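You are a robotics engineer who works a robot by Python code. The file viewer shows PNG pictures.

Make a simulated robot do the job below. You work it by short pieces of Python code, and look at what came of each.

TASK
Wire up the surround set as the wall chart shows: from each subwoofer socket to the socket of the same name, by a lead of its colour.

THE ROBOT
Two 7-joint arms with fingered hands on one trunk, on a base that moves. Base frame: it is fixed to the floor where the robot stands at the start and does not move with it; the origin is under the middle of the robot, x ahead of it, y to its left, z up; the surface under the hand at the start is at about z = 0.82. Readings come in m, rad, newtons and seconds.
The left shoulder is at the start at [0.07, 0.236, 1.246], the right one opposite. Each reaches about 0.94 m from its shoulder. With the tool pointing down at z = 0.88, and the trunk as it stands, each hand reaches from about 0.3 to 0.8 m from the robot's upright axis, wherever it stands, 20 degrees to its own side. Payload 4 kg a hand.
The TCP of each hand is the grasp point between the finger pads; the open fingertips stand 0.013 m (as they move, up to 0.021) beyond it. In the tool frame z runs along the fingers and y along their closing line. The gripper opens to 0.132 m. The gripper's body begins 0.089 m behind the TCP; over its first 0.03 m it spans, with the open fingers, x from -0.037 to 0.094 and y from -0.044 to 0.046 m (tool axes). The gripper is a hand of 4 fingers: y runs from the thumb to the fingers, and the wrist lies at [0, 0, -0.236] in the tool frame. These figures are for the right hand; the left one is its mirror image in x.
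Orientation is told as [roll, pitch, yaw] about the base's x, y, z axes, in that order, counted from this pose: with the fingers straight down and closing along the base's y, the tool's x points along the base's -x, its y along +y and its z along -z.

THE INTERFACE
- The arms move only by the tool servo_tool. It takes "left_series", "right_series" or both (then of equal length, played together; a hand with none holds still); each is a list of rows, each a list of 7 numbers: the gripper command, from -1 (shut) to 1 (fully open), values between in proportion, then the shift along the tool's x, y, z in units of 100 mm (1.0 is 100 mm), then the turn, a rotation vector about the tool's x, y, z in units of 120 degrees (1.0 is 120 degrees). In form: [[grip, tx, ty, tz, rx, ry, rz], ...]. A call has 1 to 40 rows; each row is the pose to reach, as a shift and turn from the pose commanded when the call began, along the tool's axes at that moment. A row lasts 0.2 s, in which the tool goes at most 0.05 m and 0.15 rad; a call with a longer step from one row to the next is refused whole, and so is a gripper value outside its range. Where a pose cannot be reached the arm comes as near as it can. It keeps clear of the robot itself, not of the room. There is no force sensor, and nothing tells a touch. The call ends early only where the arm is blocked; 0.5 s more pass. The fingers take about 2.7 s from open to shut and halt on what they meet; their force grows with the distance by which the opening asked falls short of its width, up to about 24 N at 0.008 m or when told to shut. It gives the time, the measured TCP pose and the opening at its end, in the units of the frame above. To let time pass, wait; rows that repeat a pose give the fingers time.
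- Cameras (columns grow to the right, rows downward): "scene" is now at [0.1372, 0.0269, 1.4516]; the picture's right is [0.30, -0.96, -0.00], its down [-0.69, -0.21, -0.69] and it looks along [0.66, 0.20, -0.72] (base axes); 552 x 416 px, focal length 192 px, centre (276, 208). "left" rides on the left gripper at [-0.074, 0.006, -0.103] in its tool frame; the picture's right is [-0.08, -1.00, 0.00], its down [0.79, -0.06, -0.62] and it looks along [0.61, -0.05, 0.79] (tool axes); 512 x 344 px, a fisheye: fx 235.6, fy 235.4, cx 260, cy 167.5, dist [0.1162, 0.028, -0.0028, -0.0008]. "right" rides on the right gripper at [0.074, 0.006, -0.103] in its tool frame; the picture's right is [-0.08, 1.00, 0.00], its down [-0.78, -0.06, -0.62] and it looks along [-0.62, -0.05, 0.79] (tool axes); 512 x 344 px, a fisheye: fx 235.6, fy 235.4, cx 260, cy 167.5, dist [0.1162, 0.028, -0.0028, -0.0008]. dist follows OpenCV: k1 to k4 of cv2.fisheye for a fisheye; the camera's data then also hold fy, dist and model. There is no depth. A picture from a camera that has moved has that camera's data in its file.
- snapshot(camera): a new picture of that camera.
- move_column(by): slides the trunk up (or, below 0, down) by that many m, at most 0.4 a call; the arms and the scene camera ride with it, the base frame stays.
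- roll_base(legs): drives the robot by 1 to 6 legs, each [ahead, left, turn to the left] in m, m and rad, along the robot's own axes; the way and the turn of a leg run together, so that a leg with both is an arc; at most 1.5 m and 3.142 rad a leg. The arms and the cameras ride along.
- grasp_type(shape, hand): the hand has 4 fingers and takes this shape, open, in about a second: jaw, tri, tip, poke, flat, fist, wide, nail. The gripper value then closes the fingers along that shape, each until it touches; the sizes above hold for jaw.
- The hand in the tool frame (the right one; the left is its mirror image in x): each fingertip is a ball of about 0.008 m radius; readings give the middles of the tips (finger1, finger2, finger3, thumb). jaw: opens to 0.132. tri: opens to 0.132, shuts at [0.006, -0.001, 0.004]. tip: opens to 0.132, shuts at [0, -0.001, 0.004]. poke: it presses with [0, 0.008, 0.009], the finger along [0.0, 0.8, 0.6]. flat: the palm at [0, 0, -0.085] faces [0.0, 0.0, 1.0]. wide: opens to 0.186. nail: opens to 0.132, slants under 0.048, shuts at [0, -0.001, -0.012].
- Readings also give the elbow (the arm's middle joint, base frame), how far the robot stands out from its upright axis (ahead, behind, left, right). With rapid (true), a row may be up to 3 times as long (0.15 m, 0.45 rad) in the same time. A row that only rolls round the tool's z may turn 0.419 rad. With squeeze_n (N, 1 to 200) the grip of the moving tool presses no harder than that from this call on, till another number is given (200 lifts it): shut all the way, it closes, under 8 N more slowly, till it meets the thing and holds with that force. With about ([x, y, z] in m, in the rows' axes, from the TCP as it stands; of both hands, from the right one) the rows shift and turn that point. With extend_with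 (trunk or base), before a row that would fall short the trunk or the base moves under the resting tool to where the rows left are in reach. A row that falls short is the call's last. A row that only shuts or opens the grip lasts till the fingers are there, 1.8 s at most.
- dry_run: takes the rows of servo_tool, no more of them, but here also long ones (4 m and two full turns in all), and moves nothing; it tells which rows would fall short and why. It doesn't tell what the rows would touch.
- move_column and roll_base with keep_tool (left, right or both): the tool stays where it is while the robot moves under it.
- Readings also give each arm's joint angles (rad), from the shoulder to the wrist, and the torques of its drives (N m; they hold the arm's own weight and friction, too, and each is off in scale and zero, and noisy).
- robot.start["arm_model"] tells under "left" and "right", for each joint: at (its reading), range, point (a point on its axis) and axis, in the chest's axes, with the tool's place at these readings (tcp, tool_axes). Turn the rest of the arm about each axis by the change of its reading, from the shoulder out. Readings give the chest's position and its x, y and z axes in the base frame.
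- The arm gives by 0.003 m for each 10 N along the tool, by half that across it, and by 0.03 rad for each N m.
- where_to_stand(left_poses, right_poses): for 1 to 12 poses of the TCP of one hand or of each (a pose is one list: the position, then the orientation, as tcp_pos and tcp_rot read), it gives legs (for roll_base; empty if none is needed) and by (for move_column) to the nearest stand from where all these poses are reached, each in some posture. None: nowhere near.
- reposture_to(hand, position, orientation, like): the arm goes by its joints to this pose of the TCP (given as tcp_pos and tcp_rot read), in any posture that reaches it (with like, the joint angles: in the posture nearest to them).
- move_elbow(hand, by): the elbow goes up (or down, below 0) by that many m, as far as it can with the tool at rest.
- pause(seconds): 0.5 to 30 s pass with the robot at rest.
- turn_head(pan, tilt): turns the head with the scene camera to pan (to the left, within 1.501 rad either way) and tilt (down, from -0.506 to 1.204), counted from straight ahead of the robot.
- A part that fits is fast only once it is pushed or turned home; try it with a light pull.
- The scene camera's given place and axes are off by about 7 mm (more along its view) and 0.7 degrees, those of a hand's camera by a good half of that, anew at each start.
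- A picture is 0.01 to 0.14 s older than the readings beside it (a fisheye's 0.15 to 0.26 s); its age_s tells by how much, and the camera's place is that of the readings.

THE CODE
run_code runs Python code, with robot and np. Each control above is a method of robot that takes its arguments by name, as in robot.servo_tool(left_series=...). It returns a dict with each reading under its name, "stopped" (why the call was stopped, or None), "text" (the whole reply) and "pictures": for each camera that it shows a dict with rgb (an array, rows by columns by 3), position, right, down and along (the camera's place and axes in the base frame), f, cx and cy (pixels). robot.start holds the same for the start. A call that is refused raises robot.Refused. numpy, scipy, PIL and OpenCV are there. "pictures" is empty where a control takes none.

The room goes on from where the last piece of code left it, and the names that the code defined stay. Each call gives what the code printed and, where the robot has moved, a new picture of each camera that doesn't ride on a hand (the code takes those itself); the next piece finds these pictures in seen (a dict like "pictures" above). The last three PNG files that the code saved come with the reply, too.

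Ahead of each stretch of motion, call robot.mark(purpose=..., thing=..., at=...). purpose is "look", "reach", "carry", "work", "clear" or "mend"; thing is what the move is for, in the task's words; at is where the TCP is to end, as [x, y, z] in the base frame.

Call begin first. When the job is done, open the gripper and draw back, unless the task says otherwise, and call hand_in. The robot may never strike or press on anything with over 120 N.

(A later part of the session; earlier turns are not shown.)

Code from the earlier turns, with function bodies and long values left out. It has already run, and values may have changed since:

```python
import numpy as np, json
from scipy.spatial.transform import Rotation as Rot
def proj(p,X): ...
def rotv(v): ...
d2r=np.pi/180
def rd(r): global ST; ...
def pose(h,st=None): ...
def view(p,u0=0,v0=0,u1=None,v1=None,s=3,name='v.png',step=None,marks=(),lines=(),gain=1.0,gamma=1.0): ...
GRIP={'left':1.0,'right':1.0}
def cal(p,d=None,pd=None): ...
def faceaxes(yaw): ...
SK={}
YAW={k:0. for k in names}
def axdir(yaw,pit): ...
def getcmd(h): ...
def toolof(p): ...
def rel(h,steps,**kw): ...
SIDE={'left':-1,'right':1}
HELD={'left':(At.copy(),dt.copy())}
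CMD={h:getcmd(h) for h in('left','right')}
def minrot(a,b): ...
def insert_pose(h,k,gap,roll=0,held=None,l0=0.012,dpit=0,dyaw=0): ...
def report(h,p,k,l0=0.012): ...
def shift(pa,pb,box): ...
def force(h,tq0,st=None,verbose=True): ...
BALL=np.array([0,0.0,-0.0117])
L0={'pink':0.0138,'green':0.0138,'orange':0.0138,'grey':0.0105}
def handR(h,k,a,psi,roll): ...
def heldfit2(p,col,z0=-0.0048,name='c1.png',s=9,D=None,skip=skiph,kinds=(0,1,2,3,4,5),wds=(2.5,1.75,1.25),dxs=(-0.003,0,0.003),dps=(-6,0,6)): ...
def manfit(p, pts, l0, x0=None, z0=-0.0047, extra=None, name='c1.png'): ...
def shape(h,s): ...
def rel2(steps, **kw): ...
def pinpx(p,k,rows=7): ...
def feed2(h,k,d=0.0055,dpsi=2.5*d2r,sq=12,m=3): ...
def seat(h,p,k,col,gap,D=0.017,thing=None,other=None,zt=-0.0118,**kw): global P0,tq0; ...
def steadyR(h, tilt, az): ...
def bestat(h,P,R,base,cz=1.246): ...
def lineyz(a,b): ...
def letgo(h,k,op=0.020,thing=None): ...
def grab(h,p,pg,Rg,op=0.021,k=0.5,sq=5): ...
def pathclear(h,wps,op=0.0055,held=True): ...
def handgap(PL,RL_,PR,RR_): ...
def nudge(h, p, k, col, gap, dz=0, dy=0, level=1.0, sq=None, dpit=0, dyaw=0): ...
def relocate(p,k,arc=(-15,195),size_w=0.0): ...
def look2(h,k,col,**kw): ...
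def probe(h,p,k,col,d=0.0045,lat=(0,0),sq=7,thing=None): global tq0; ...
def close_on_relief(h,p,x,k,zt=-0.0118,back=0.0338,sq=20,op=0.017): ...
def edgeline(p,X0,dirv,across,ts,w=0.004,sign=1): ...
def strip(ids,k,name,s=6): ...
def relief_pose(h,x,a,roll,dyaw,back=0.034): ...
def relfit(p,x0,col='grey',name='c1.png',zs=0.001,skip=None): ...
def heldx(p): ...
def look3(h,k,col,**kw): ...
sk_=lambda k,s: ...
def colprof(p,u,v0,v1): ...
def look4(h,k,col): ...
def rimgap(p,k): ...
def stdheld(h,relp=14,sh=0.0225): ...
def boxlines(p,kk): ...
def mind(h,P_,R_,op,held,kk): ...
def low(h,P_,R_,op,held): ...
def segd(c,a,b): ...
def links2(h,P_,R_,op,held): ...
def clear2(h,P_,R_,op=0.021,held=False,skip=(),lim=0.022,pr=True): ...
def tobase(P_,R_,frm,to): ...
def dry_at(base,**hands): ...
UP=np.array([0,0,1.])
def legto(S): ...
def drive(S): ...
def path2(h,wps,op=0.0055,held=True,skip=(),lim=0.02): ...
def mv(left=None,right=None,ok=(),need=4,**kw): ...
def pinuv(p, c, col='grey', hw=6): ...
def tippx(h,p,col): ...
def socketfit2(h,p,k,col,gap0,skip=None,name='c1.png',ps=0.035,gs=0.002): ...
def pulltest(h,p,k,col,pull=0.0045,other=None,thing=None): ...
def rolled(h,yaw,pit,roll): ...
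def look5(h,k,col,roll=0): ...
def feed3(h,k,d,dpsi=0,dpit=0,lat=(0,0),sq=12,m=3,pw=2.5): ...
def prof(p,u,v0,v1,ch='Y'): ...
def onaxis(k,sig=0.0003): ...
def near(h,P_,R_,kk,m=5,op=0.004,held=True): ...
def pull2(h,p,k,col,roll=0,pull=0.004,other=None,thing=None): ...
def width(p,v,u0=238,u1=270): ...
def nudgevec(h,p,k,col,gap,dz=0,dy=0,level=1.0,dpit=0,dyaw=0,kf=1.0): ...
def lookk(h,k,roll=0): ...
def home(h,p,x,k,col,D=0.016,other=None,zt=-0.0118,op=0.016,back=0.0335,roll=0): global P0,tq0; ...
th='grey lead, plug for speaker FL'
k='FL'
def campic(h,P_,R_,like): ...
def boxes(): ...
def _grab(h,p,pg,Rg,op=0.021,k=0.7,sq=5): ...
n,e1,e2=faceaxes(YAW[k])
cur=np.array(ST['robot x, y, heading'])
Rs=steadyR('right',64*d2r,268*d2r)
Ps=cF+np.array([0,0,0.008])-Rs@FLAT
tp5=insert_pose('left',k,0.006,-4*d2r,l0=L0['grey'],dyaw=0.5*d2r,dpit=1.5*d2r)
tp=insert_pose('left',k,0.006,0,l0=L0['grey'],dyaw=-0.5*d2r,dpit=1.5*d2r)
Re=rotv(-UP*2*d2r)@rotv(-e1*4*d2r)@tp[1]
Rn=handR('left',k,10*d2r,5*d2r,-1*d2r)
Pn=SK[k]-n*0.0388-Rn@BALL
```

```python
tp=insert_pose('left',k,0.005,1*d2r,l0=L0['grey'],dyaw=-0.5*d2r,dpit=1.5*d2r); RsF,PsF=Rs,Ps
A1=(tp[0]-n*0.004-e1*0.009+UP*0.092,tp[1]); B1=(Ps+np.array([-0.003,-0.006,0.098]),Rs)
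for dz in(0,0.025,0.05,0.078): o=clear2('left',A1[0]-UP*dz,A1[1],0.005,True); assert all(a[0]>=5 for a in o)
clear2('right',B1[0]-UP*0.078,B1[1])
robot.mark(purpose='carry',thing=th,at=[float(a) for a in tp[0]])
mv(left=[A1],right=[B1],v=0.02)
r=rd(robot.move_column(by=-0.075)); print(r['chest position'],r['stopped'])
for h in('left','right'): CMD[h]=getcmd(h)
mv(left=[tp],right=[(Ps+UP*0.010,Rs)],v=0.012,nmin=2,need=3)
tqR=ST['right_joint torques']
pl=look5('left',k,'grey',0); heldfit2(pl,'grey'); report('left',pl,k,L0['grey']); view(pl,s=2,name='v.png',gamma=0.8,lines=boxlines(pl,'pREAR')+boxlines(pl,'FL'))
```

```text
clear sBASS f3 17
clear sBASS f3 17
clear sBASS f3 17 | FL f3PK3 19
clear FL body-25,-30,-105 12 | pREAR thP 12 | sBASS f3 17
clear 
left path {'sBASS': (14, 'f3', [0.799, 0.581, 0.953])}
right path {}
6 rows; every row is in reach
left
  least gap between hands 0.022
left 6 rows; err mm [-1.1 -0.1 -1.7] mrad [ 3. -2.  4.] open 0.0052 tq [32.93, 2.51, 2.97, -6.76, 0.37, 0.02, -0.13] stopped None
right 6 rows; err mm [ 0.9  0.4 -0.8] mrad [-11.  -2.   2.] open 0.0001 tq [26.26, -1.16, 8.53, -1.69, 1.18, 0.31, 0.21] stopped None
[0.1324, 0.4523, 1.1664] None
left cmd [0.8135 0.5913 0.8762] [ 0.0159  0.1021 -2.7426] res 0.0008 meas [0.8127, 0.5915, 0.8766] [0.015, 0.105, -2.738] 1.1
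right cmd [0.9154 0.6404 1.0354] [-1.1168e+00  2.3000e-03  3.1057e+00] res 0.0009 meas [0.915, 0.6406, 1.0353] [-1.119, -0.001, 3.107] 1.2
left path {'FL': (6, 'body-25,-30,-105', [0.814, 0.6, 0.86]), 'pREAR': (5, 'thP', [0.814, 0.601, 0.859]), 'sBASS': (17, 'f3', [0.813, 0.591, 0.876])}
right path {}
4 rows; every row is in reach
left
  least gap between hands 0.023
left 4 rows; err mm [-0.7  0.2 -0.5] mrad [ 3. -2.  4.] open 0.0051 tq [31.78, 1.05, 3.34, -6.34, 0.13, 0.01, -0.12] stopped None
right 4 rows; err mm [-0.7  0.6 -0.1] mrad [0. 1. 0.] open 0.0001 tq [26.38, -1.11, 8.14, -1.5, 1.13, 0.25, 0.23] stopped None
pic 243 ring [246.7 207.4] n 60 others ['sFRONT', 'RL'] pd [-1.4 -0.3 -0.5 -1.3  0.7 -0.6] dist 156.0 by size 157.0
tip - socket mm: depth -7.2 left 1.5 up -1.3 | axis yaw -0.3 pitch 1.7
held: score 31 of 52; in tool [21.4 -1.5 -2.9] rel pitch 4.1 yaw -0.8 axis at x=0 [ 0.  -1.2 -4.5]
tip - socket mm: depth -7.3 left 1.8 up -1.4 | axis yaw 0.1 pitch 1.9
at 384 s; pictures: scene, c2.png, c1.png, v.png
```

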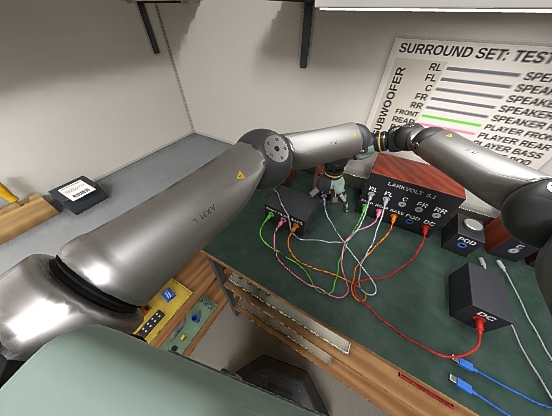

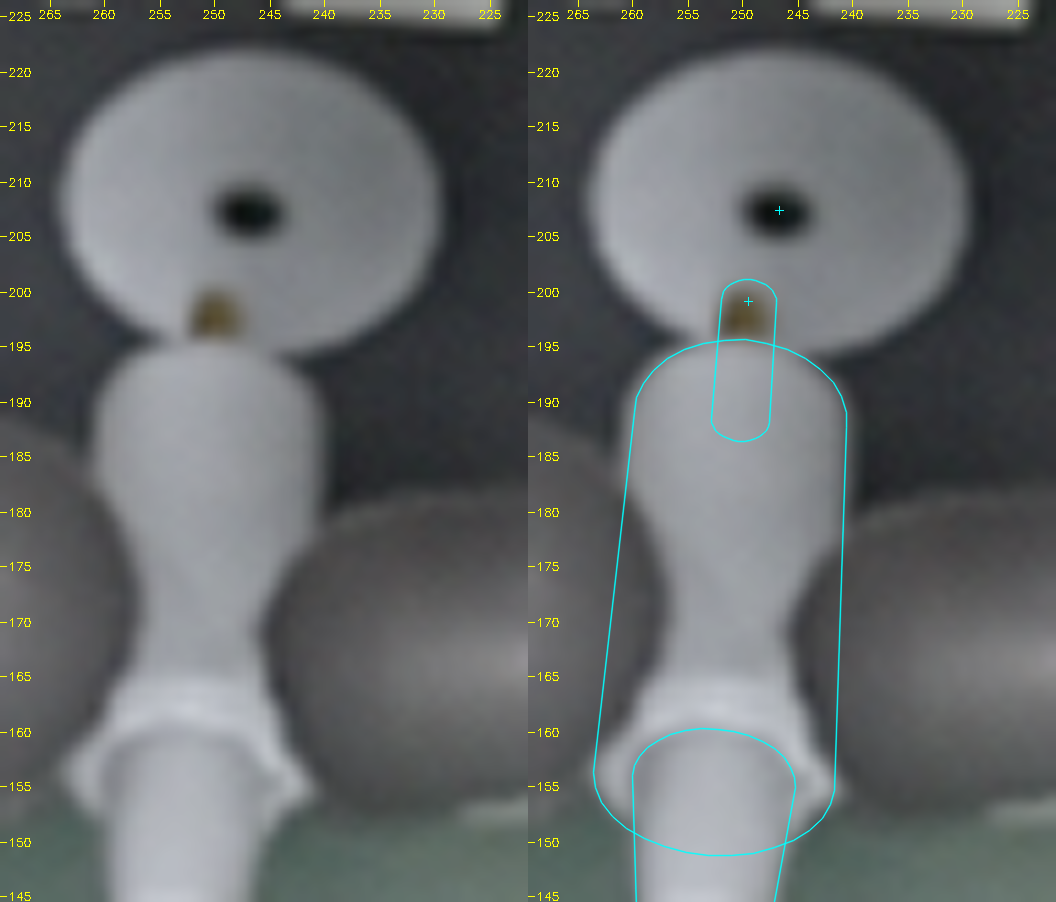

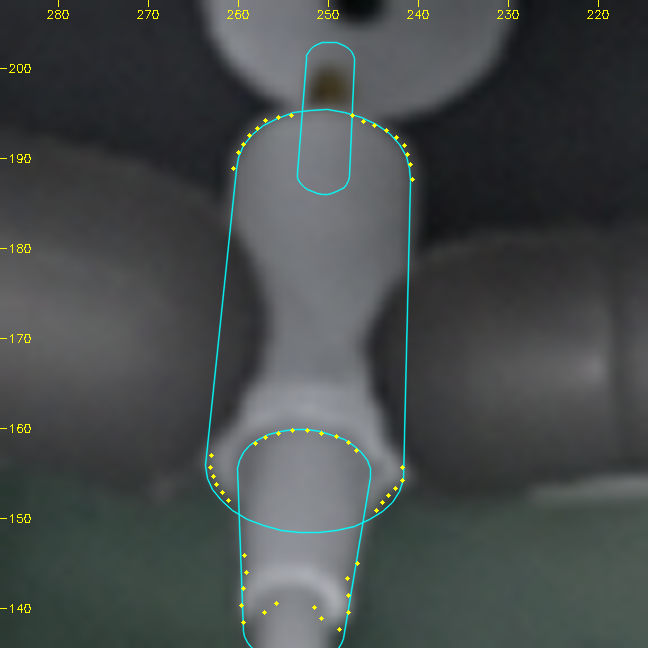

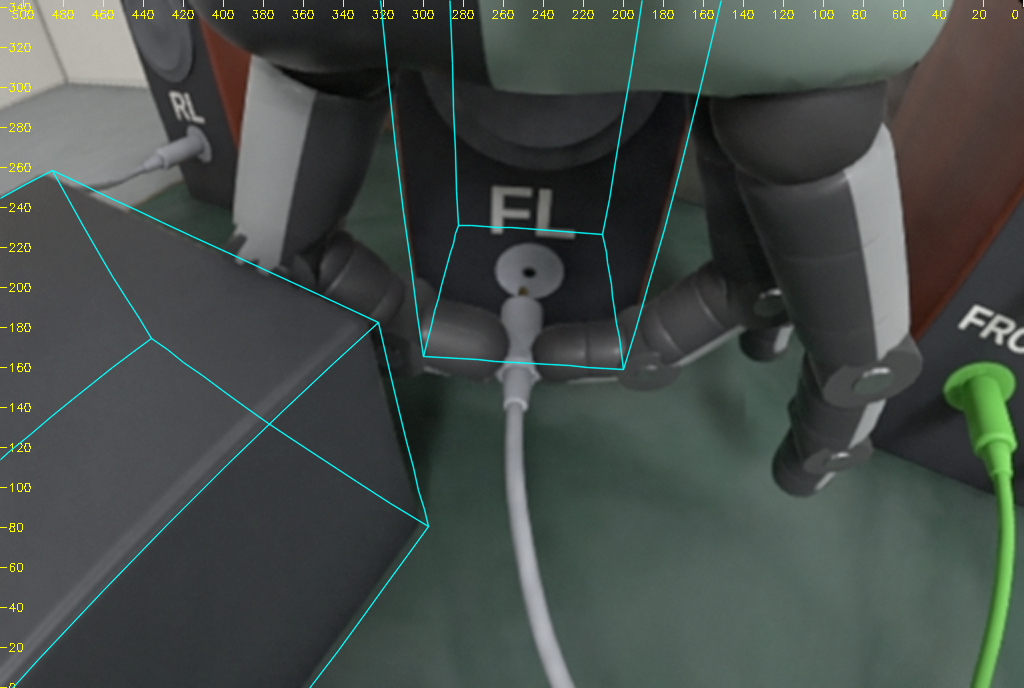

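```python
HK=HELD['left']; sh,rv=nudgevec('left',pl,k,'grey',0.0010,dz=0.0002,dpit=1.8*d2r,dyaw=-0.3*d2r,kf=0.6)
robot.mark(purpose='work',thing=th,at=[float(a) for a in CMD['left'][0]+sh])
dR=-n*0.004+np.array([0,-0.004,-0.030])
rel2({'left':[(-1,sh*f,rv*f) for f in(0.25,0.6,0.88,1)],'right':[(GRIP['right'],np.array([0,0,-0.009])),(GRIP['right'],dR*np.array([0.3,0.3,0.6])),(GRIP['right'],dR*0.85),(GRIP['right'],dR)]}); force('right',tqR)
p0_=pl; pl=look5('left',k,'grey',0); print(shift(p0_,pl,(246,140,260,166)),pinuv(pl,tippx('left',pl,'grey')))
```

```text
nudge [6.2 1.6 1.1] [-0.   0.1 -0.4]
left 4 rows; err mm [-0.7 -0.3  0.2] open 0.0051 stopped None
right 4 rows; err mm [ 3.   1.6 14. ] open 0.0001 stopped None
force on world N [ -6.   -1.9 -21.3] res [-0.09  0.19 -0.77  0.14  0.08 -0.    0.16]
pic 244 ring [249.  198.3] n 60 others ['sFRONT', 'RL'] pd [-0.7  0.3  0.1  0.7  0.1  0.4] dist 151.5 by size 152.0
tip - socket mm: depth -0.2 left 0.6 up 0.6 | axis yaw -0.4 pitch 1.4
(array([-0.1 , -0.36]), 0.953) [249.49 197.91   6.58]
at 386 s; pictures: scene, c2.png
```

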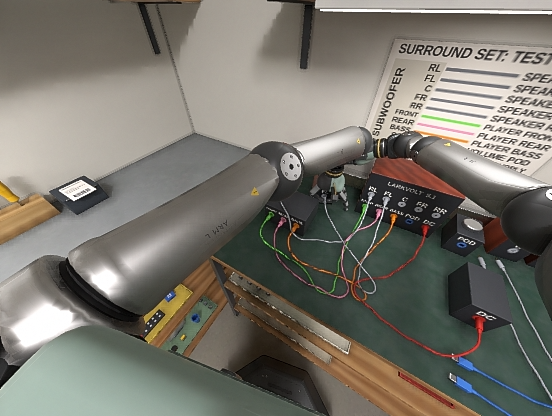

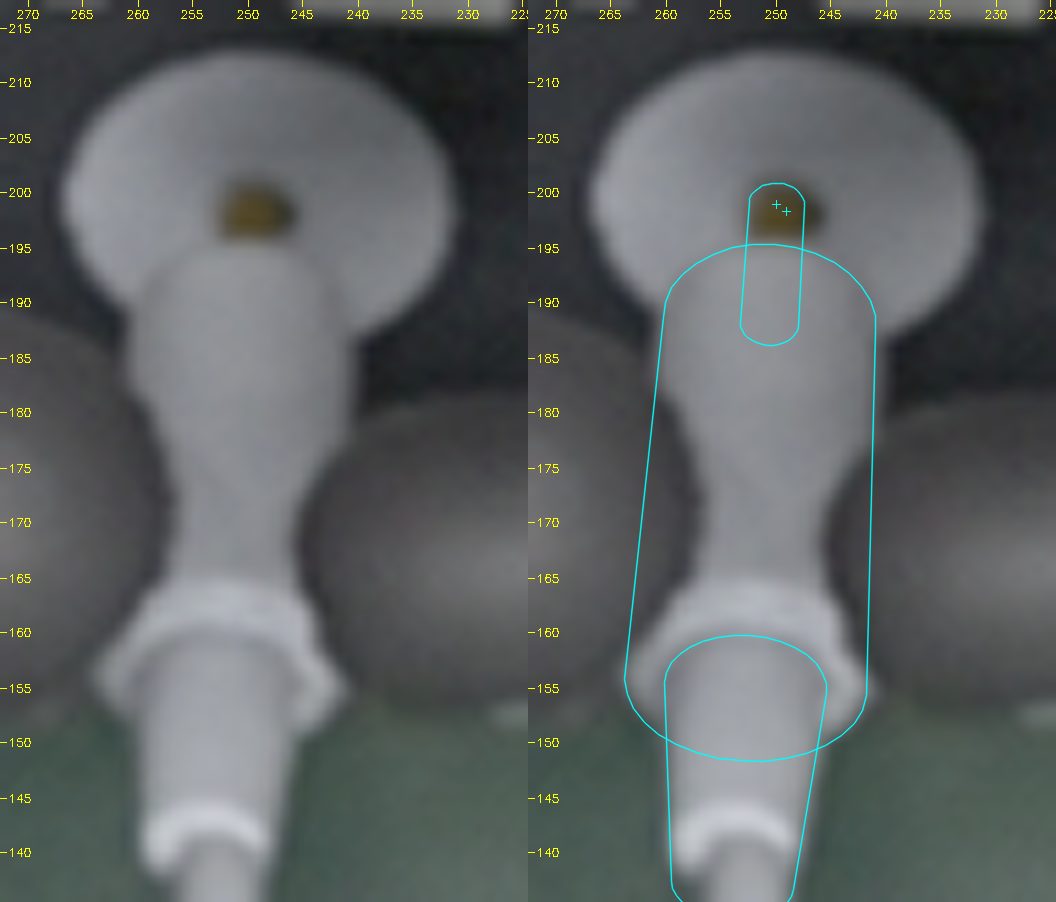

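```python
tq0=ST['left_joint torques']; P0=toolof(pl)[0]; p1_=pl
feed3('left',k,0.007,1.0*d2r,3.5*d2r,lat=(-0.0004,-0.0001),sq=12,m=4,pw=2.2); force('left',tq0)
pl=look5('left',k,'grey',0); print('travel',((toolof(pl)[0]-P0)*1000).round(1),shift(p1_,pl,(246,140,260,166))); rimgap(pl,k); clear2('left',*toolof(pl),0.005,True)
```

```text
left 4 rows; err mm [-3.5 -3.1 -1.2] mrad [1. 1. 6.] open 0.0046 tq [36.51, 3.8, 1.81, -11.39, 1.6, -1.75, -0.18] stopped None
force on world N [8.  0.1 3.7] res [-0.29  0.49  0.39 -0.12 -0.    0.   -0.05]
pic 245 ring [252.8 195.4] n 60 others ['sFRONT', 'RL'] pd [-1.5  0.5 -0.8 -0.4  0.9 -0.4] dist 149.7 by size 151.4
tip - socket mm: depth 2.4 left -1.7 up 1.2 | axis yaw -1.0 pitch 5.0
travel [ 3.5 -0.6 -1.4] (array([-0.17, -1.49]), 0.926)
from v 195 [32 26 31 41 51 56 57 57 57 57 59 60 61 62 56 40 18 13 14 14 14 14 14 14]
clear FL body-25,-30,-105 4 | pREAR thP 11
at 388 s; pictures: scene, c2.png
```

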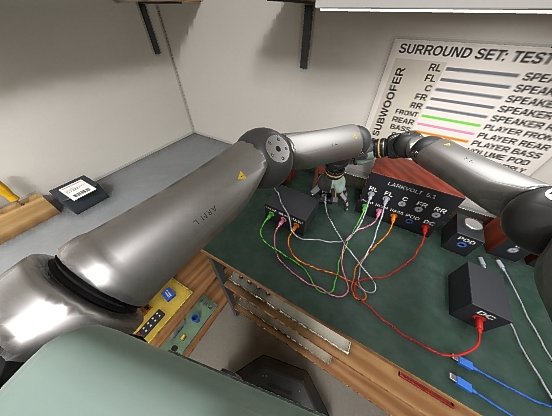

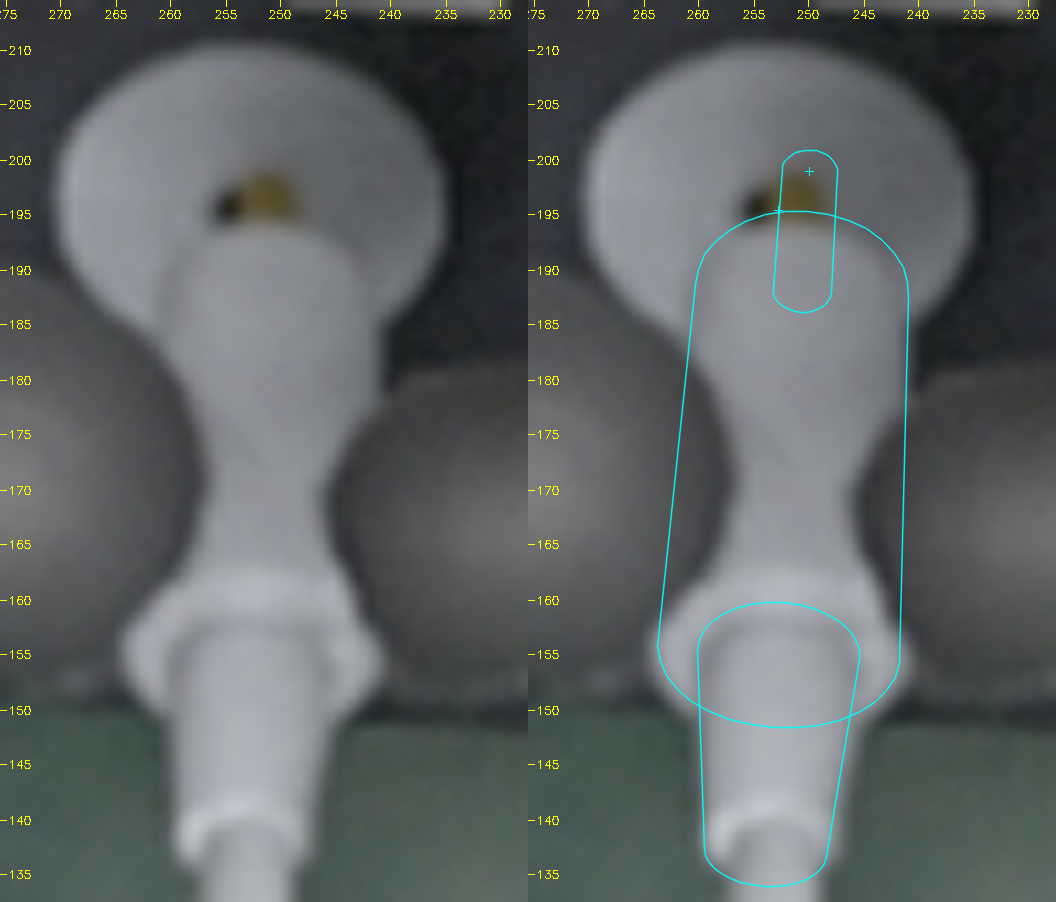

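```python
print(prof(pl,251,191,201),prof(pl,253,154,165),prof(pl,253,136,144))
x=manfit(pl,{'front':(251.3,193.8),'rel':(252.4,157.9),'end':(253.2,139.4),'L':(263.6,155.2),'R':(241.3,154.2),'tip':(251.0,197.0)},0.0102); e=report('left',pl,k,0.0102); HK=HELD['left']
P_,R_=toolof(pl); tip=P_+R_@(HK[0]+0.0102*HK[1]); d=R_@HK[1]
rv=Rot.from_matrix(minrot(d,axdir(YAW[k]-0.3*d2r,1.5*d2r))).as_rotvec(); load=(CMD['left'][0]-P_)@n
sh=(tip-P_)-rotv(rv)@(tip-P_)-n*(load-0.0003)+e1*0.0007-e2*0.0006; print((sh*1000).round(1),(rv/d2r).round(1),load)
robot.mark(purpose='mend',thing=th,at=[float(a) for a in CMD['left'][0]+sh])
rel('left',[(-1,-n*load*0.9,rv*0.1),(-1,sh,rv)]); force('left',tq0)
p2_=pl; pl=look5('left',k,'grey',0); print(shift(p2_,pl,(246,136,260,164)),pinuv(pl,tippx('left',pl,'grey')))
```

```text
[(191, 78), (192, 77), (193, 72), (194, 56), (195, 37), (196, 31), (197, 31), (198, 32), (199, 41), (200, 49)] [(154, 104), (155, 103), (156, 103), (157, 97), (158, 96), (159, 107), (160, 114), (161, 114), (162, 110), (163, 99), (164, 92)] [(136, 104), (137, 103), (138, 102), (139, 102), (140, 112), (141, 126), (142, 123), (143, 115)]
res [-0.2 -0.1 -0.1  1.6 -0.2 -1.  -0.  -0.5  0.3 -0.4  0.1 -0.1  0.1] sd [0.4 0.3 0.4] [0.5 0.6]
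in tool [20.2 -1.9 -2.6] rel pitch 5.8 yaw -2.1
tip - socket mm: depth 1.3 left -1.0 up 0.4 | axis yaw 0.3 pitch 3.2
[-5.5 -1.3  0.3] [-0.7  1.6 -0.5] 0.005713666816223936
left 2 rows; err mm [-0.1  1.2  1.8] mrad [-3.  2.  4.] open 0.0046 tq [33.2, 1.99, 3.05, -7.02, 0.42, -0.28, -0.09] stopped None
force on world N [0.6 0.1 0.4] res [ 0.78  0.61  0.97  1.12 -0.02 -0.09  0.04]
pic 246 ring [251.4 194.7] n 59 others ['sFRONT', 'RL'] pd [-0.6 -1.5 -0.9  0.4  0.6 -2.3] dist 150.7 by size 151.7
tip - socket mm: depth 0.8 left -0.1 up 1.2 | axis yaw -0.5 pitch 1.5
(array([-0.22, -0.44]), 0.908) [250.3  196.69   6.78]
at 389 s; pictures: scene, c2.png
```

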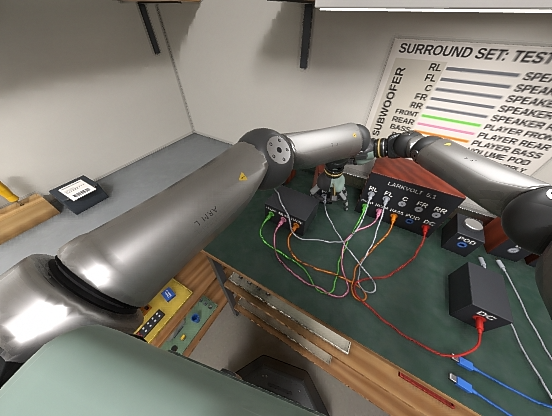

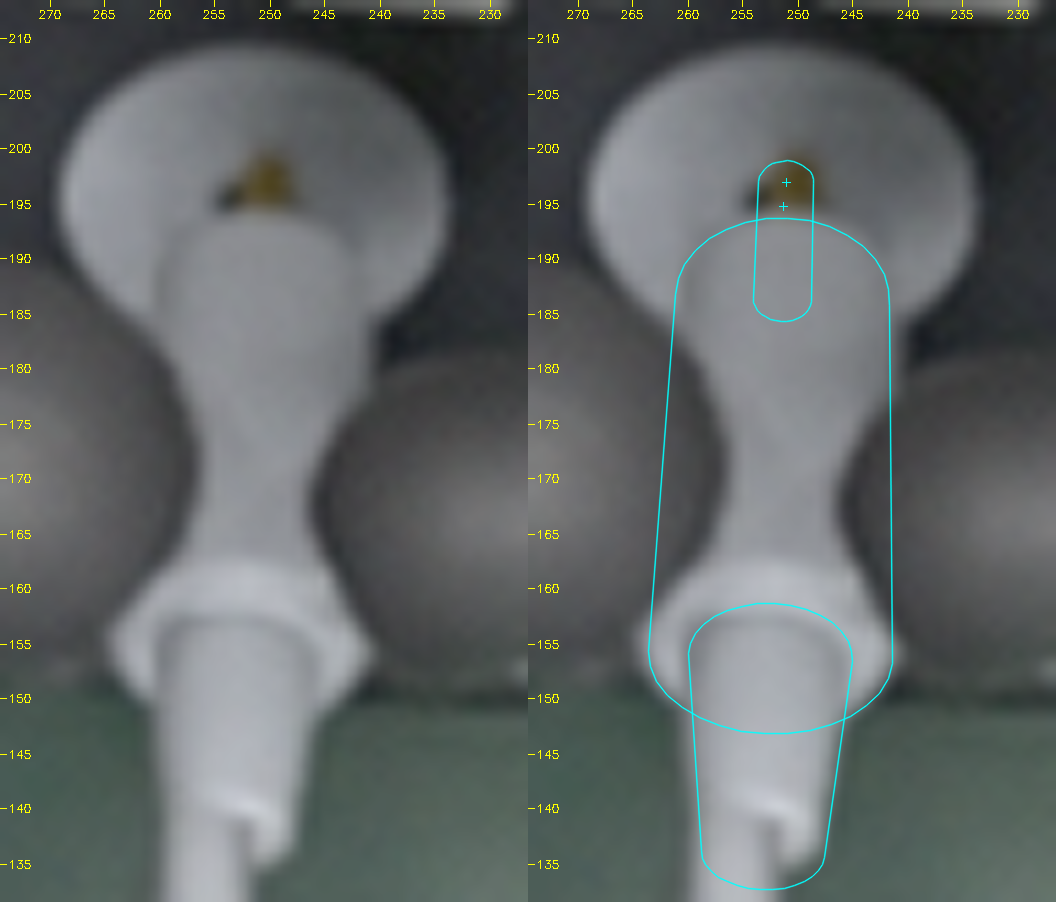

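```python
l=e1*0.0006-e2*0.0012
rel('left',[(-1,-n*0.0010+l*0.5),(-1,-n*0.0010+l)]); force('left',tq0)
p3_=pl; pl=look5('left',k,'grey',0); print(shift(p3_,pl,(246,136,260,164)),pinuv(pl,tippx('left',pl,'grey')),((toolof(pl)[0]-toolof(p3_)[0])*1000).round(1)); pinpx(pl,k)
```

```text
left 2 rows; err mm [-0.2 -0.3  2.1] mrad [-4.  1.  4.] open 0.0046 tq [32.48, 2.43, 3.46, -6.29, 0.36, -0.03, -0.11] stopped None
force on world N [-0.3 -0.2 -0.5] res [ 0.85  1.47  1.19  1.34  0.   -0.07  0.02]
pic 247 ring [249.4 196.5] n 60 others ['sFRONT', 'RL'] pd [-0.2  0.1 -0.7  0.1  0.3 -0.1] dist 151.0 by size 151.9
tip - socket mm: depth -0.2 left 1.1 up 0.4 | axis yaw -0.5 pitch 1.5
(array([ 0.04, -0.17]), 0.963) [249.85 196.8    7.85] [-1.4  0.7 -0.8]
hole [249.4 196.5] cols from 255
200 [68 67 62 54 46 41 40 40 44 43 43 41 40]
199 [72 68 61 49 39 33 32 36 39 41 45 43 42]
198 [72 67 56 42 32 29 30 29 33 38 44 44 44]
197 [70 62 48 36 32 29 28 24 23 30 41 46 45]
196 [71 61 46 33 31 30 26 22 20 28 41 47 45]
195 [73 65 52 43 40 37 34 27 27 35 44 46 47]
194 [73 70 64 63 61 59 57 49 45 45 48 48 47]
193 [77 77 77 77 76 74 71 67 65 59 54 50 47]
192 [79 79 81 80 79 77 76 74 71 66 62 55 51]
191 [79 80 80 78 79 78 77 73 72 71 67 63 55]
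at 390 s; pictures: scene, c2.png
```

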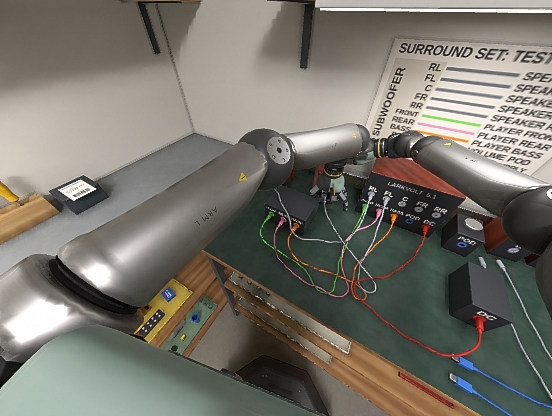

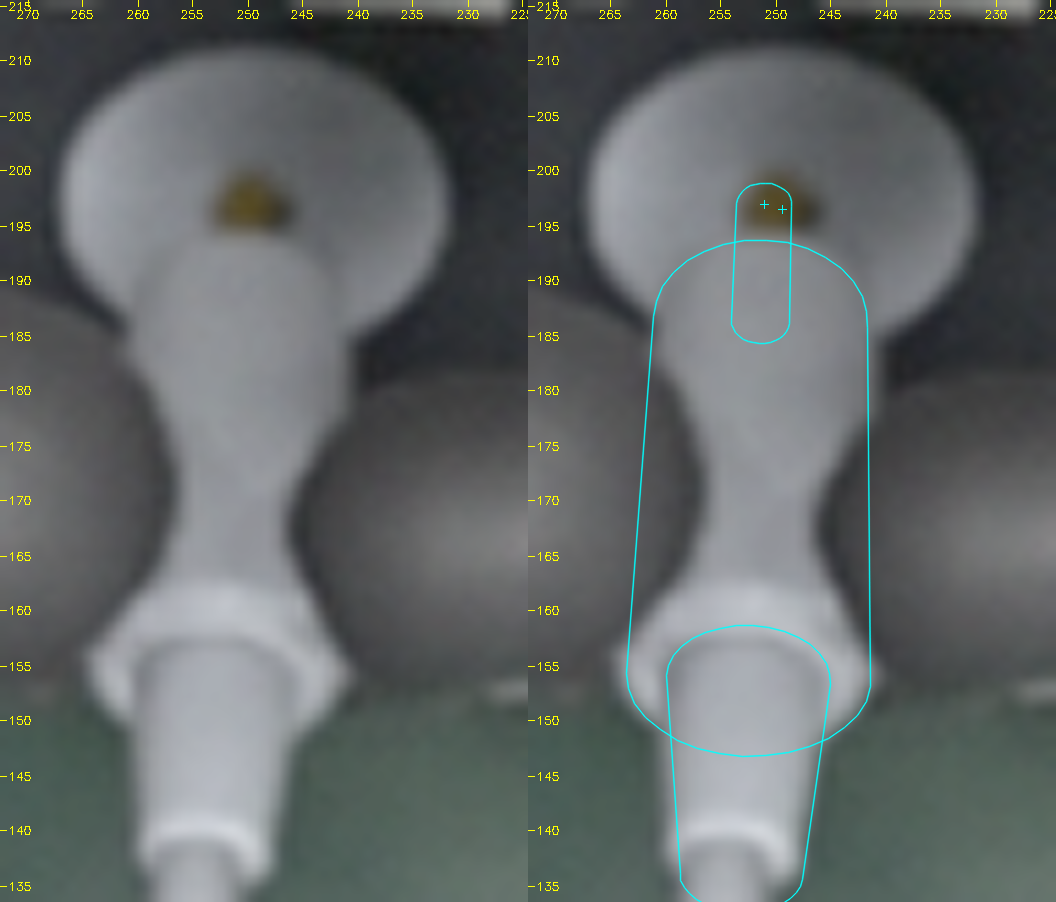

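```python
l=-e1*0.0001-e2*0.0011
rel('left',[(-1,l),(-1,n*0.0016+l)]); force('left',tq0)
p4_=pl; pl=look5('left',k,'grey',0); print(shift(p4_,pl,(246,136,260,164)),pinuv(pl,tippx('left',pl,'grey')),((toolof(pl)[0]-toolof(p4_)[0])*1000).round(1)); pinpx(pl,k)
```

```text
left 2 rows; err mm [0.7 0.7 0.6] mrad [-2.  2.  3.] open 0.0046 tq [32.37, 1.17, 3.25, -7.06, 0.38, -0.15, -0.15] stopped None
force on world N [ 0.1 -0.2 -0.1] res [ 0.41  0.09  1.03  0.78 -0.04 -0.1  -0.02]
pic 248 ring [249.1 196.2] n 58 others ['sFRONT', 'RL'] pd [-1.3 -0.1  0.6 -0.1  0.  -0.1] dist 149.2 by size 149.9
tip - socket mm: depth 1.3 left 1.2 up -0.5 | axis yaw -0.5 pitch 1.5
(array([-0.04, -0.07]), 0.981) [249.77 196.81   7.8 ] [ 1.3  0.8 -0.9]
hole [249.1 196.2] cols from 255
200 [66 64 60 52 44 39 35 36 39 38 38 39 36]
199 [68 64 57 46 36 31 29 31 33 36 38 39 39]
198 [70 64 53 39 29 26 25 25 27 32 38 41 40]
197 [69 65 53 36 28 28 25 21 17 22 36 39 42]
196 [71 65 53 36 30 30 26 21 15 18 33 41 42]
195 [72 67 55 41 37 35 31 25 18 21 35 41 42]
194 [70 67 63 59 58 54 50 46 39 38 39 41 42]
193 [72 71 71 72 71 68 66 62 58 53 49 44 43]
192 [74 75 74 75 74 74 71 69 68 62 57 52 48]
191 [74 73 76 75 75 74 71 70 67 66 64 59 53]
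at 390 s; pictures: scene, c2.png
```

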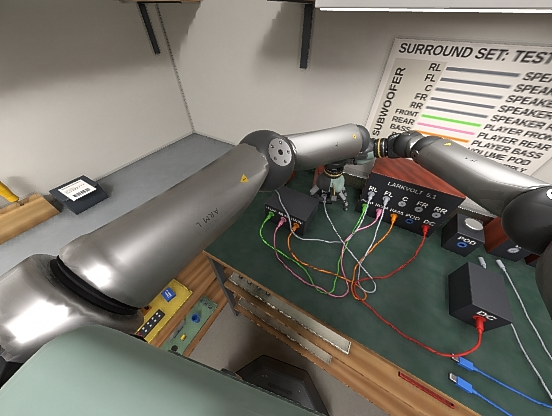

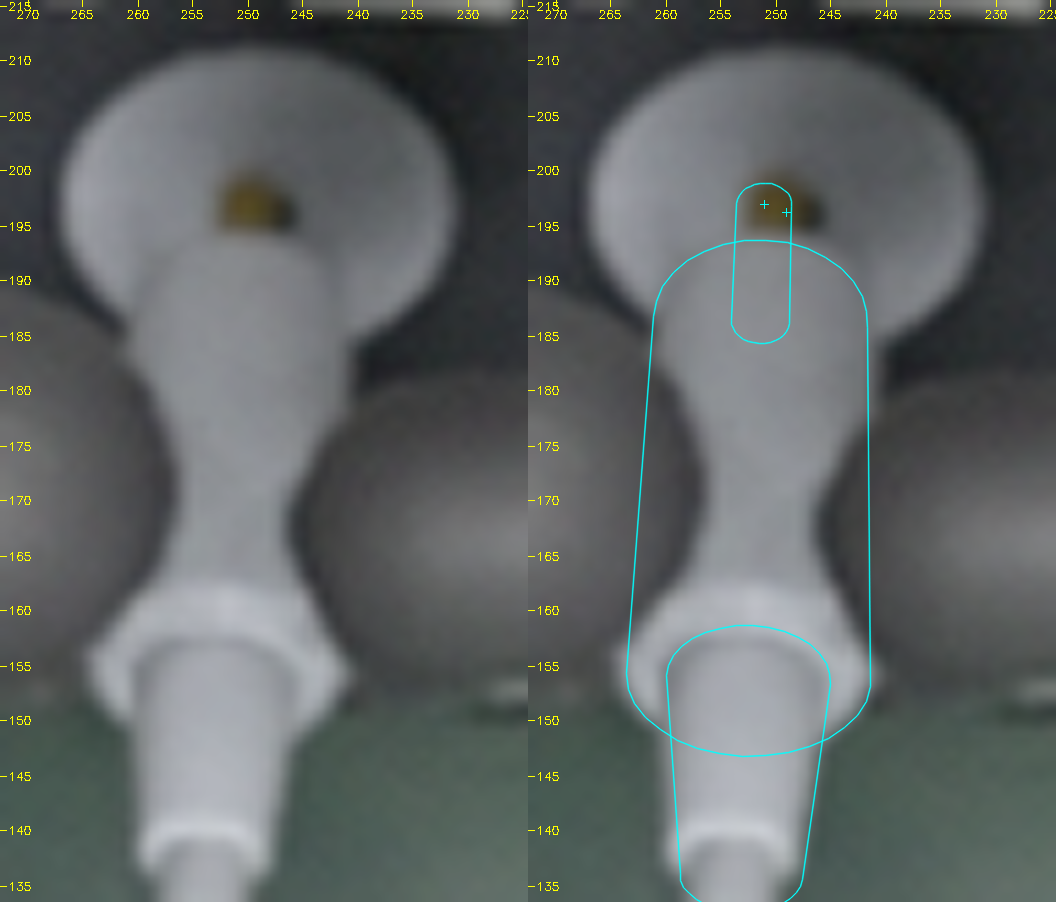

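```python
import inspect
pl=look5('left','FL','grey',0); force('left',tq0)
```

```text
pic 249 ring [249.1 196.2] n 59 others ['sFRONT', 'RL'] pd [-1.3 -0.1  0.6 -0.1  0.  -0.1] dist 149.2 by size 150.0
tip - socket mm: depth 1.3 left 1.2 up -0.5 | axis yaw -0.5 pitch 1.5
force on world N [ 0.1 -0.2 -0.1] res [ 0.41  0.09  1.03  0.78 -0.04 -0.1  -0.02]
at 390 s; pictures: c2.png
```

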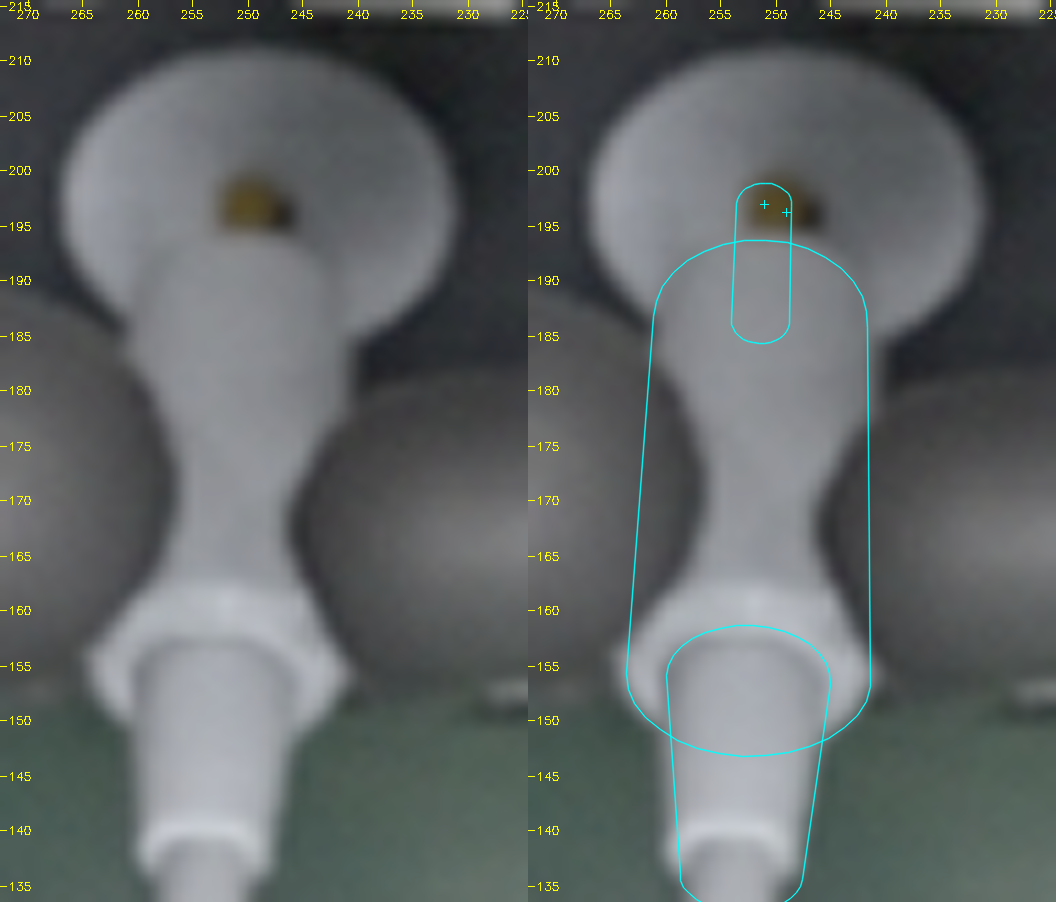

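```python
k='FL'; n,e1,e2=faceaxes(YAW[k])
robot.mark(purpose='carry',thing=th,at=[float(a) for a in CMD['left'][0]+n*0.005])
s_=-0.0005*e1-0.0005*e2
rel('left',[(-1,s_),(-1,s_+0.001*n)],squeeze_n=12); force('left',tq0)
pl=look5('left',k,'grey',0); pinpx(pl,k); print(pinuv(pl,proj(cal(pl),SK[k])[0]))
```

```text
left 2 rows; err mm [-1.9 -1.   0. ] mrad [-4. -0.  4.] open 0.0046 tq [32.88, 1.57, 3.4, -6.33, 0.57, -0.14, -0.09] stopped None
force on world N [ 0.5 -0.7 -0.6] res [ 1.11  0.73  1.04  1.45 -0.01 -0.1   0.04]
pic 250 ring [250.5 197.7] n 59 others ['sFRONT', 'RL'] pd [-0.2  0.2  0.   0.2 -0.1 -0.3] dist 148.5 by size 150.2
tip - socket mm: depth 1.3 left 0.3 up -1.6 | axis yaw -0.4 pitch 1.6
hole [250.5 197.7] cols from 256
201 [64 63 58 53 49 44 39 38 38 37 37 38 37]
200 [67 61 56 43 34 30 26 27 31 33 36 37 35]
199 [65 60 48 32 22 22 20 20 24 30 33 37 36]
198 [65 57 41 23 24 26 24 20 20 24 33 37 37]
197 [65 56 41 27 28 29 26 24 18 21 32 38 37]
196 [68 62 49 36 31 29 26 24 24 27 34 39 38]
195 [68 66 57 47 38 37 33 31 30 32 36 38 38]
194 [67 66 62 58 57 55 53 51 47 42 39 37 36]
193 [68 70 72 71 70 71 69 66 62 57 50 44 38]
192 [69 73 74 76 76 77 73 73 70 66 61 54 45]
[250.35 196.95   9.72]
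at 391 s; pictures: scene, c2.png
```

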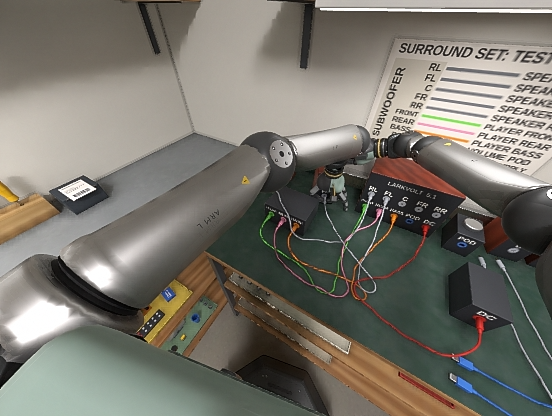

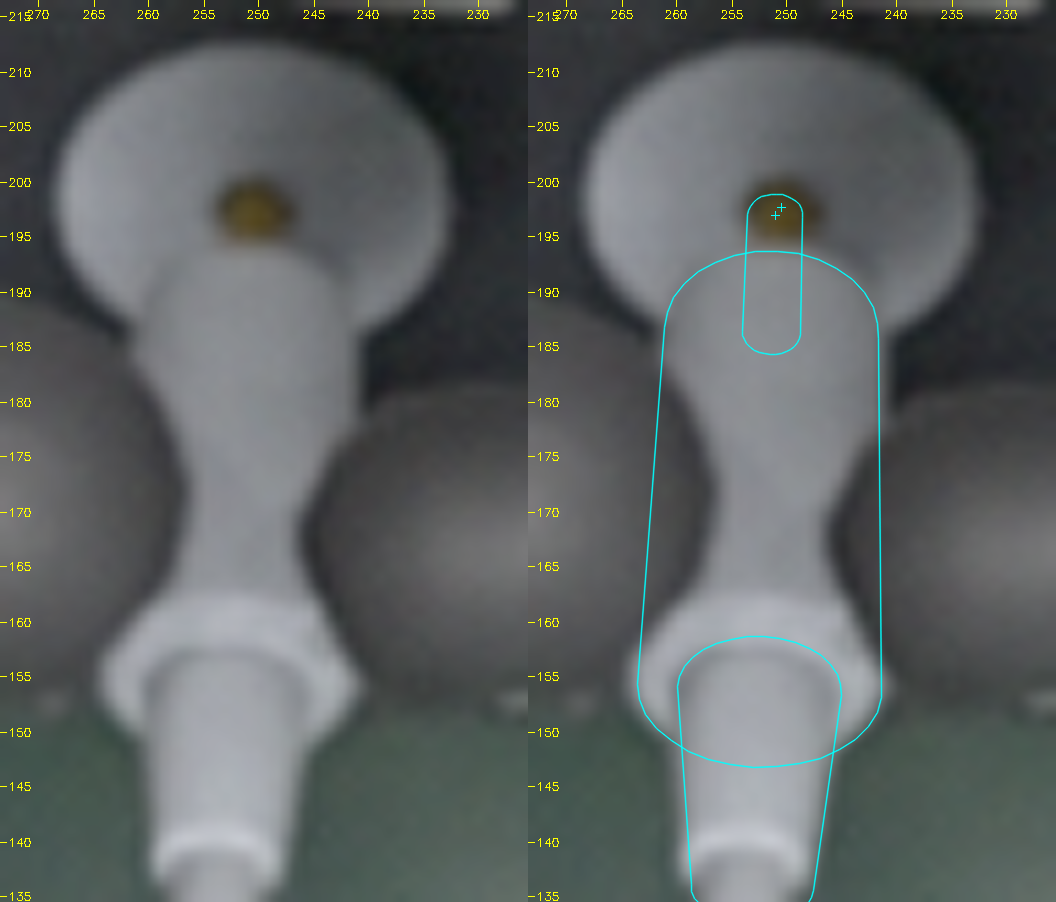

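```python
rel('left',[(-1,0.001*n),(-1,0.002*n)],squeeze_n=12); force('left',tq0)
pl=look5('left',k,'grey',0); pinpx(pl,k); print(pinuv(pl,proj(cal(pl),SK[k])[0]))
```

```text
left 2 rows; err mm [-1.8 -1.9 -1. ] mrad [-4.  1.  6.] open 0.0046 tq [33.8, 2.7, 2.5, -8.29, 0.72, -0.52, -0.13] stopped None
force on world N [ 2.2 -0.   1.2] res [ 0.38  0.97  0.54  0.54  0.01 -0.01  0.  ]
pic 251 ring [250.1 196.6] n 60 others ['sFRONT', 'RL'] pd [-1.   0.7 -0.1  0.1  0.3 -0.8] dist 147.0 by size 147.9
tip - socket mm: depth 2.9 left 0.5 up -2.0 | axis yaw -0.4 pitch 1.6
hole [250.1 196.6] cols from 256
200 [70 70 66 61 54 49 47 43 44 44 43 42 43]
199 [72 68 61 52 39 33 30 30 36 38 42 42 43]
198 [73 69 54 38 25 22 20 20 25 32 38 42 43]
197 [73 66 50 27 25 28 26 23 20 23 34 41 44]
196 [73 66 50 29 30 29 27 26 21 23 34 40 42]
195 [74 70 60 46 40 39 36 35 32 34 37 43 44]
194 [76 73 70 67 65 64 61 59 55 52 49 45 45]
193 [78 79 80 79 77 79 76 74 71 68 62 55 49]
192 [81 83 83 84 82 81 80 80 78 75 70 64 57]
191 [81 83 83 84 83 82 81 78 78 76 72 70 64]
[250.16 196.54   5.95]
at 392 s; pictures: scene, c2.png
```

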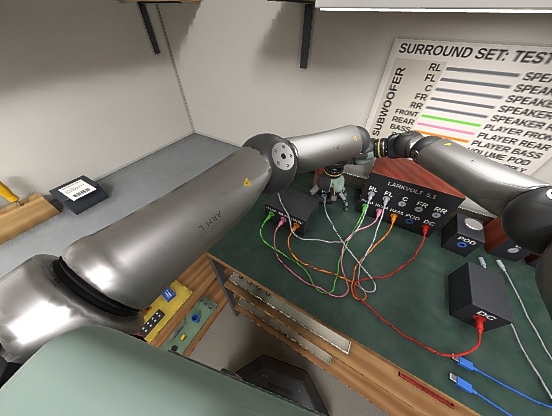

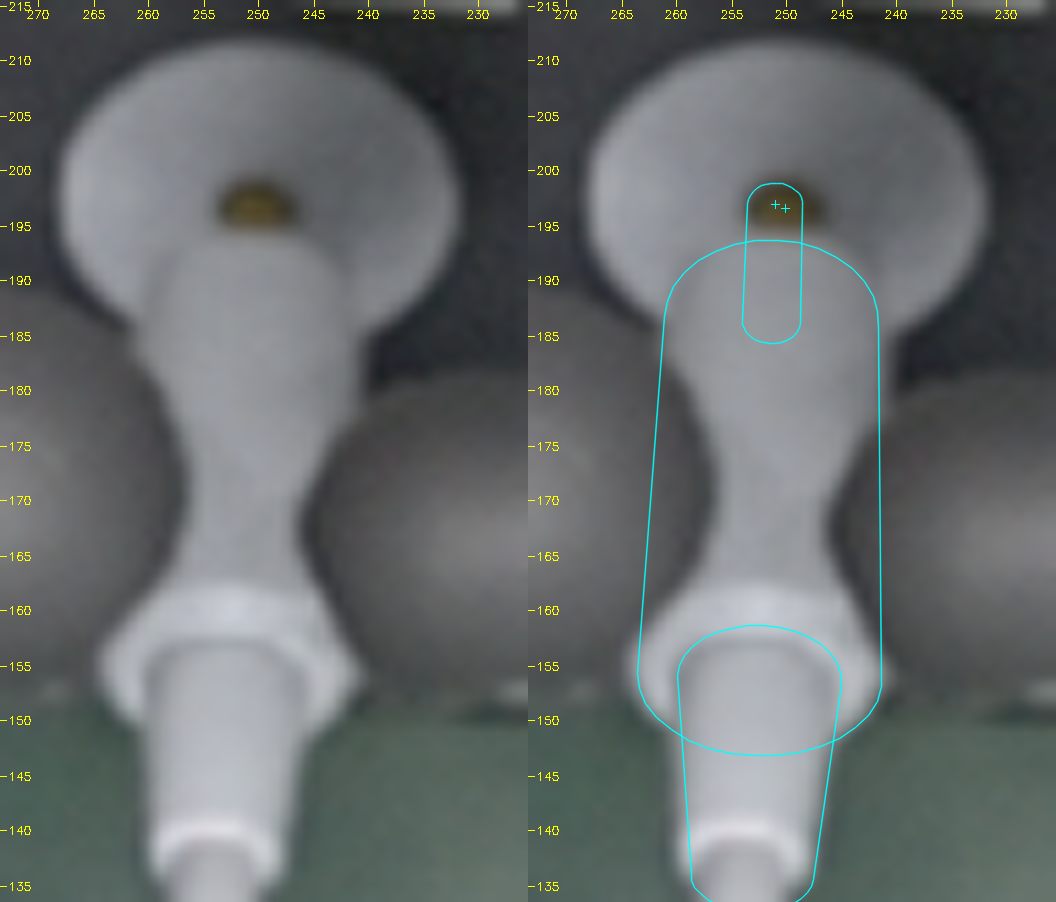

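```python
c0,Rc=CMD['left']; print(Rc.round(3)); 
yv=Rc[:,1]*SIDE['left']; yv=yv-(yv@n)*n; yv/=np.linalg.norm(yv); up=np.cross(n,yv)
for dp,ds in((0,0),(2,1),(3.5,1)):
    rv=(up*SIDE['left']*ds*d2r-yv*dp*d2r); piv=np.array([0,0,-0.005]); P1=pose('left')[0]+n*0.003+Rc@piv-rotv(rv)@Rc@piv
    print(dp,ds,clear2('left',P1,rotv(rv)@pose('left')[1],0.005))
```

```text
[[ 0.925  0.357  0.128]
 [ 0.356 -0.934  0.032]
 [ 0.131  0.016 -0.991]]
clear FL body-25,-30,-105 -4 | pREAR thP 17 | sBASS f3 17
0 0 [(-4, 'FL', 'body-25,-30,-105'), (17, 'pREAR', 'thP'), (17, 'sBASS', 'f3')]
clear FL body-25,-30,-105 -1 | pREAR thP 16 | sBASS f3 16
2 1 [(-1, 'FL', 'body-25,-30,-105'), (16, 'pREAR', 'thP'), (16, 'sBASS', 'f3')]
clear FL body-25,-30,-105 2 | pREAR thP 15 | sBASS f3 16
3.5 1 [(2, 'FL', 'body-25,-30,-105'), (15, 'pREAR', 'thP'), (16, 'sBASS', 'f3')]
at 392 s; pictures: none, as the robot has not moved
```

```python
feed3('left',k,0.0048,dpsi=1*d2r,dpit=3.5*d2r,lat=(0.0003,0.0),pw=1.0); force('left',tq0)
pl=look5('left',k,'grey',0); pinpx(pl,k); print(pinuv(pl,proj(cal(pl),SK[k])[0])); rimgap(pl,k)
```

```text
left 3 rows; err mm [-2.3 -2.  -1.7] mrad [-2.  2.  7.] open 0.0045 tq [34.68, 3.0, 3.12, -7.85, 0.8, -0.93, -0.11] stopped None
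force on world N [3.3 0.3 1.7] res [ 0.56  0.81  1.28  1.49 -0.03 -0.13  0.02]
pic 252 ring [251.  191.7] n 59 others ['RL'] pd [-0.2  0.6  0.1  0.8 -0.   0. ] dist 144.5 by size 146.3
tip - socket mm: depth 6.8 left -0.0 up -0.8 | axis yaw -1.3 pitch 5.1
hole [251.  191.7] cols from 257
195 [49 46 45 41 37 34 32 32 35 36 36 35 33]
194 [49 47 42 37 32 24 21 21 27 33 36 36 35]
193 [51 48 45 45 44 42 39 36 32 32 34 36 34]
192 [52 56 56 59 59 59 56 53 46 44 42 39 34]
191 [58 61 62 64 65 65 61 59 57 54 51 48 39]
190 [61 63 64 65 64 63 62 59 58 55 54 51 47]
189 [63 63 63 64 64 64 61 59 57 54 54 53 49]
188 [64 65 64 65 65 62 62 59 57 56 54 53 48]
187 [64 66 67 65 65 64 62 60 57 56 53 50 49]
186 [64 65 66 66 66 65 63 61 58 55 54 52 48]
[0. 0. 0.]
from v 191 [61 56 39 22 33 39 41 43 43 43 45 46 46 46 48 45 31 17 11 12 12 12 12 12]
at 393 s; pictures: scene, c2.png
```

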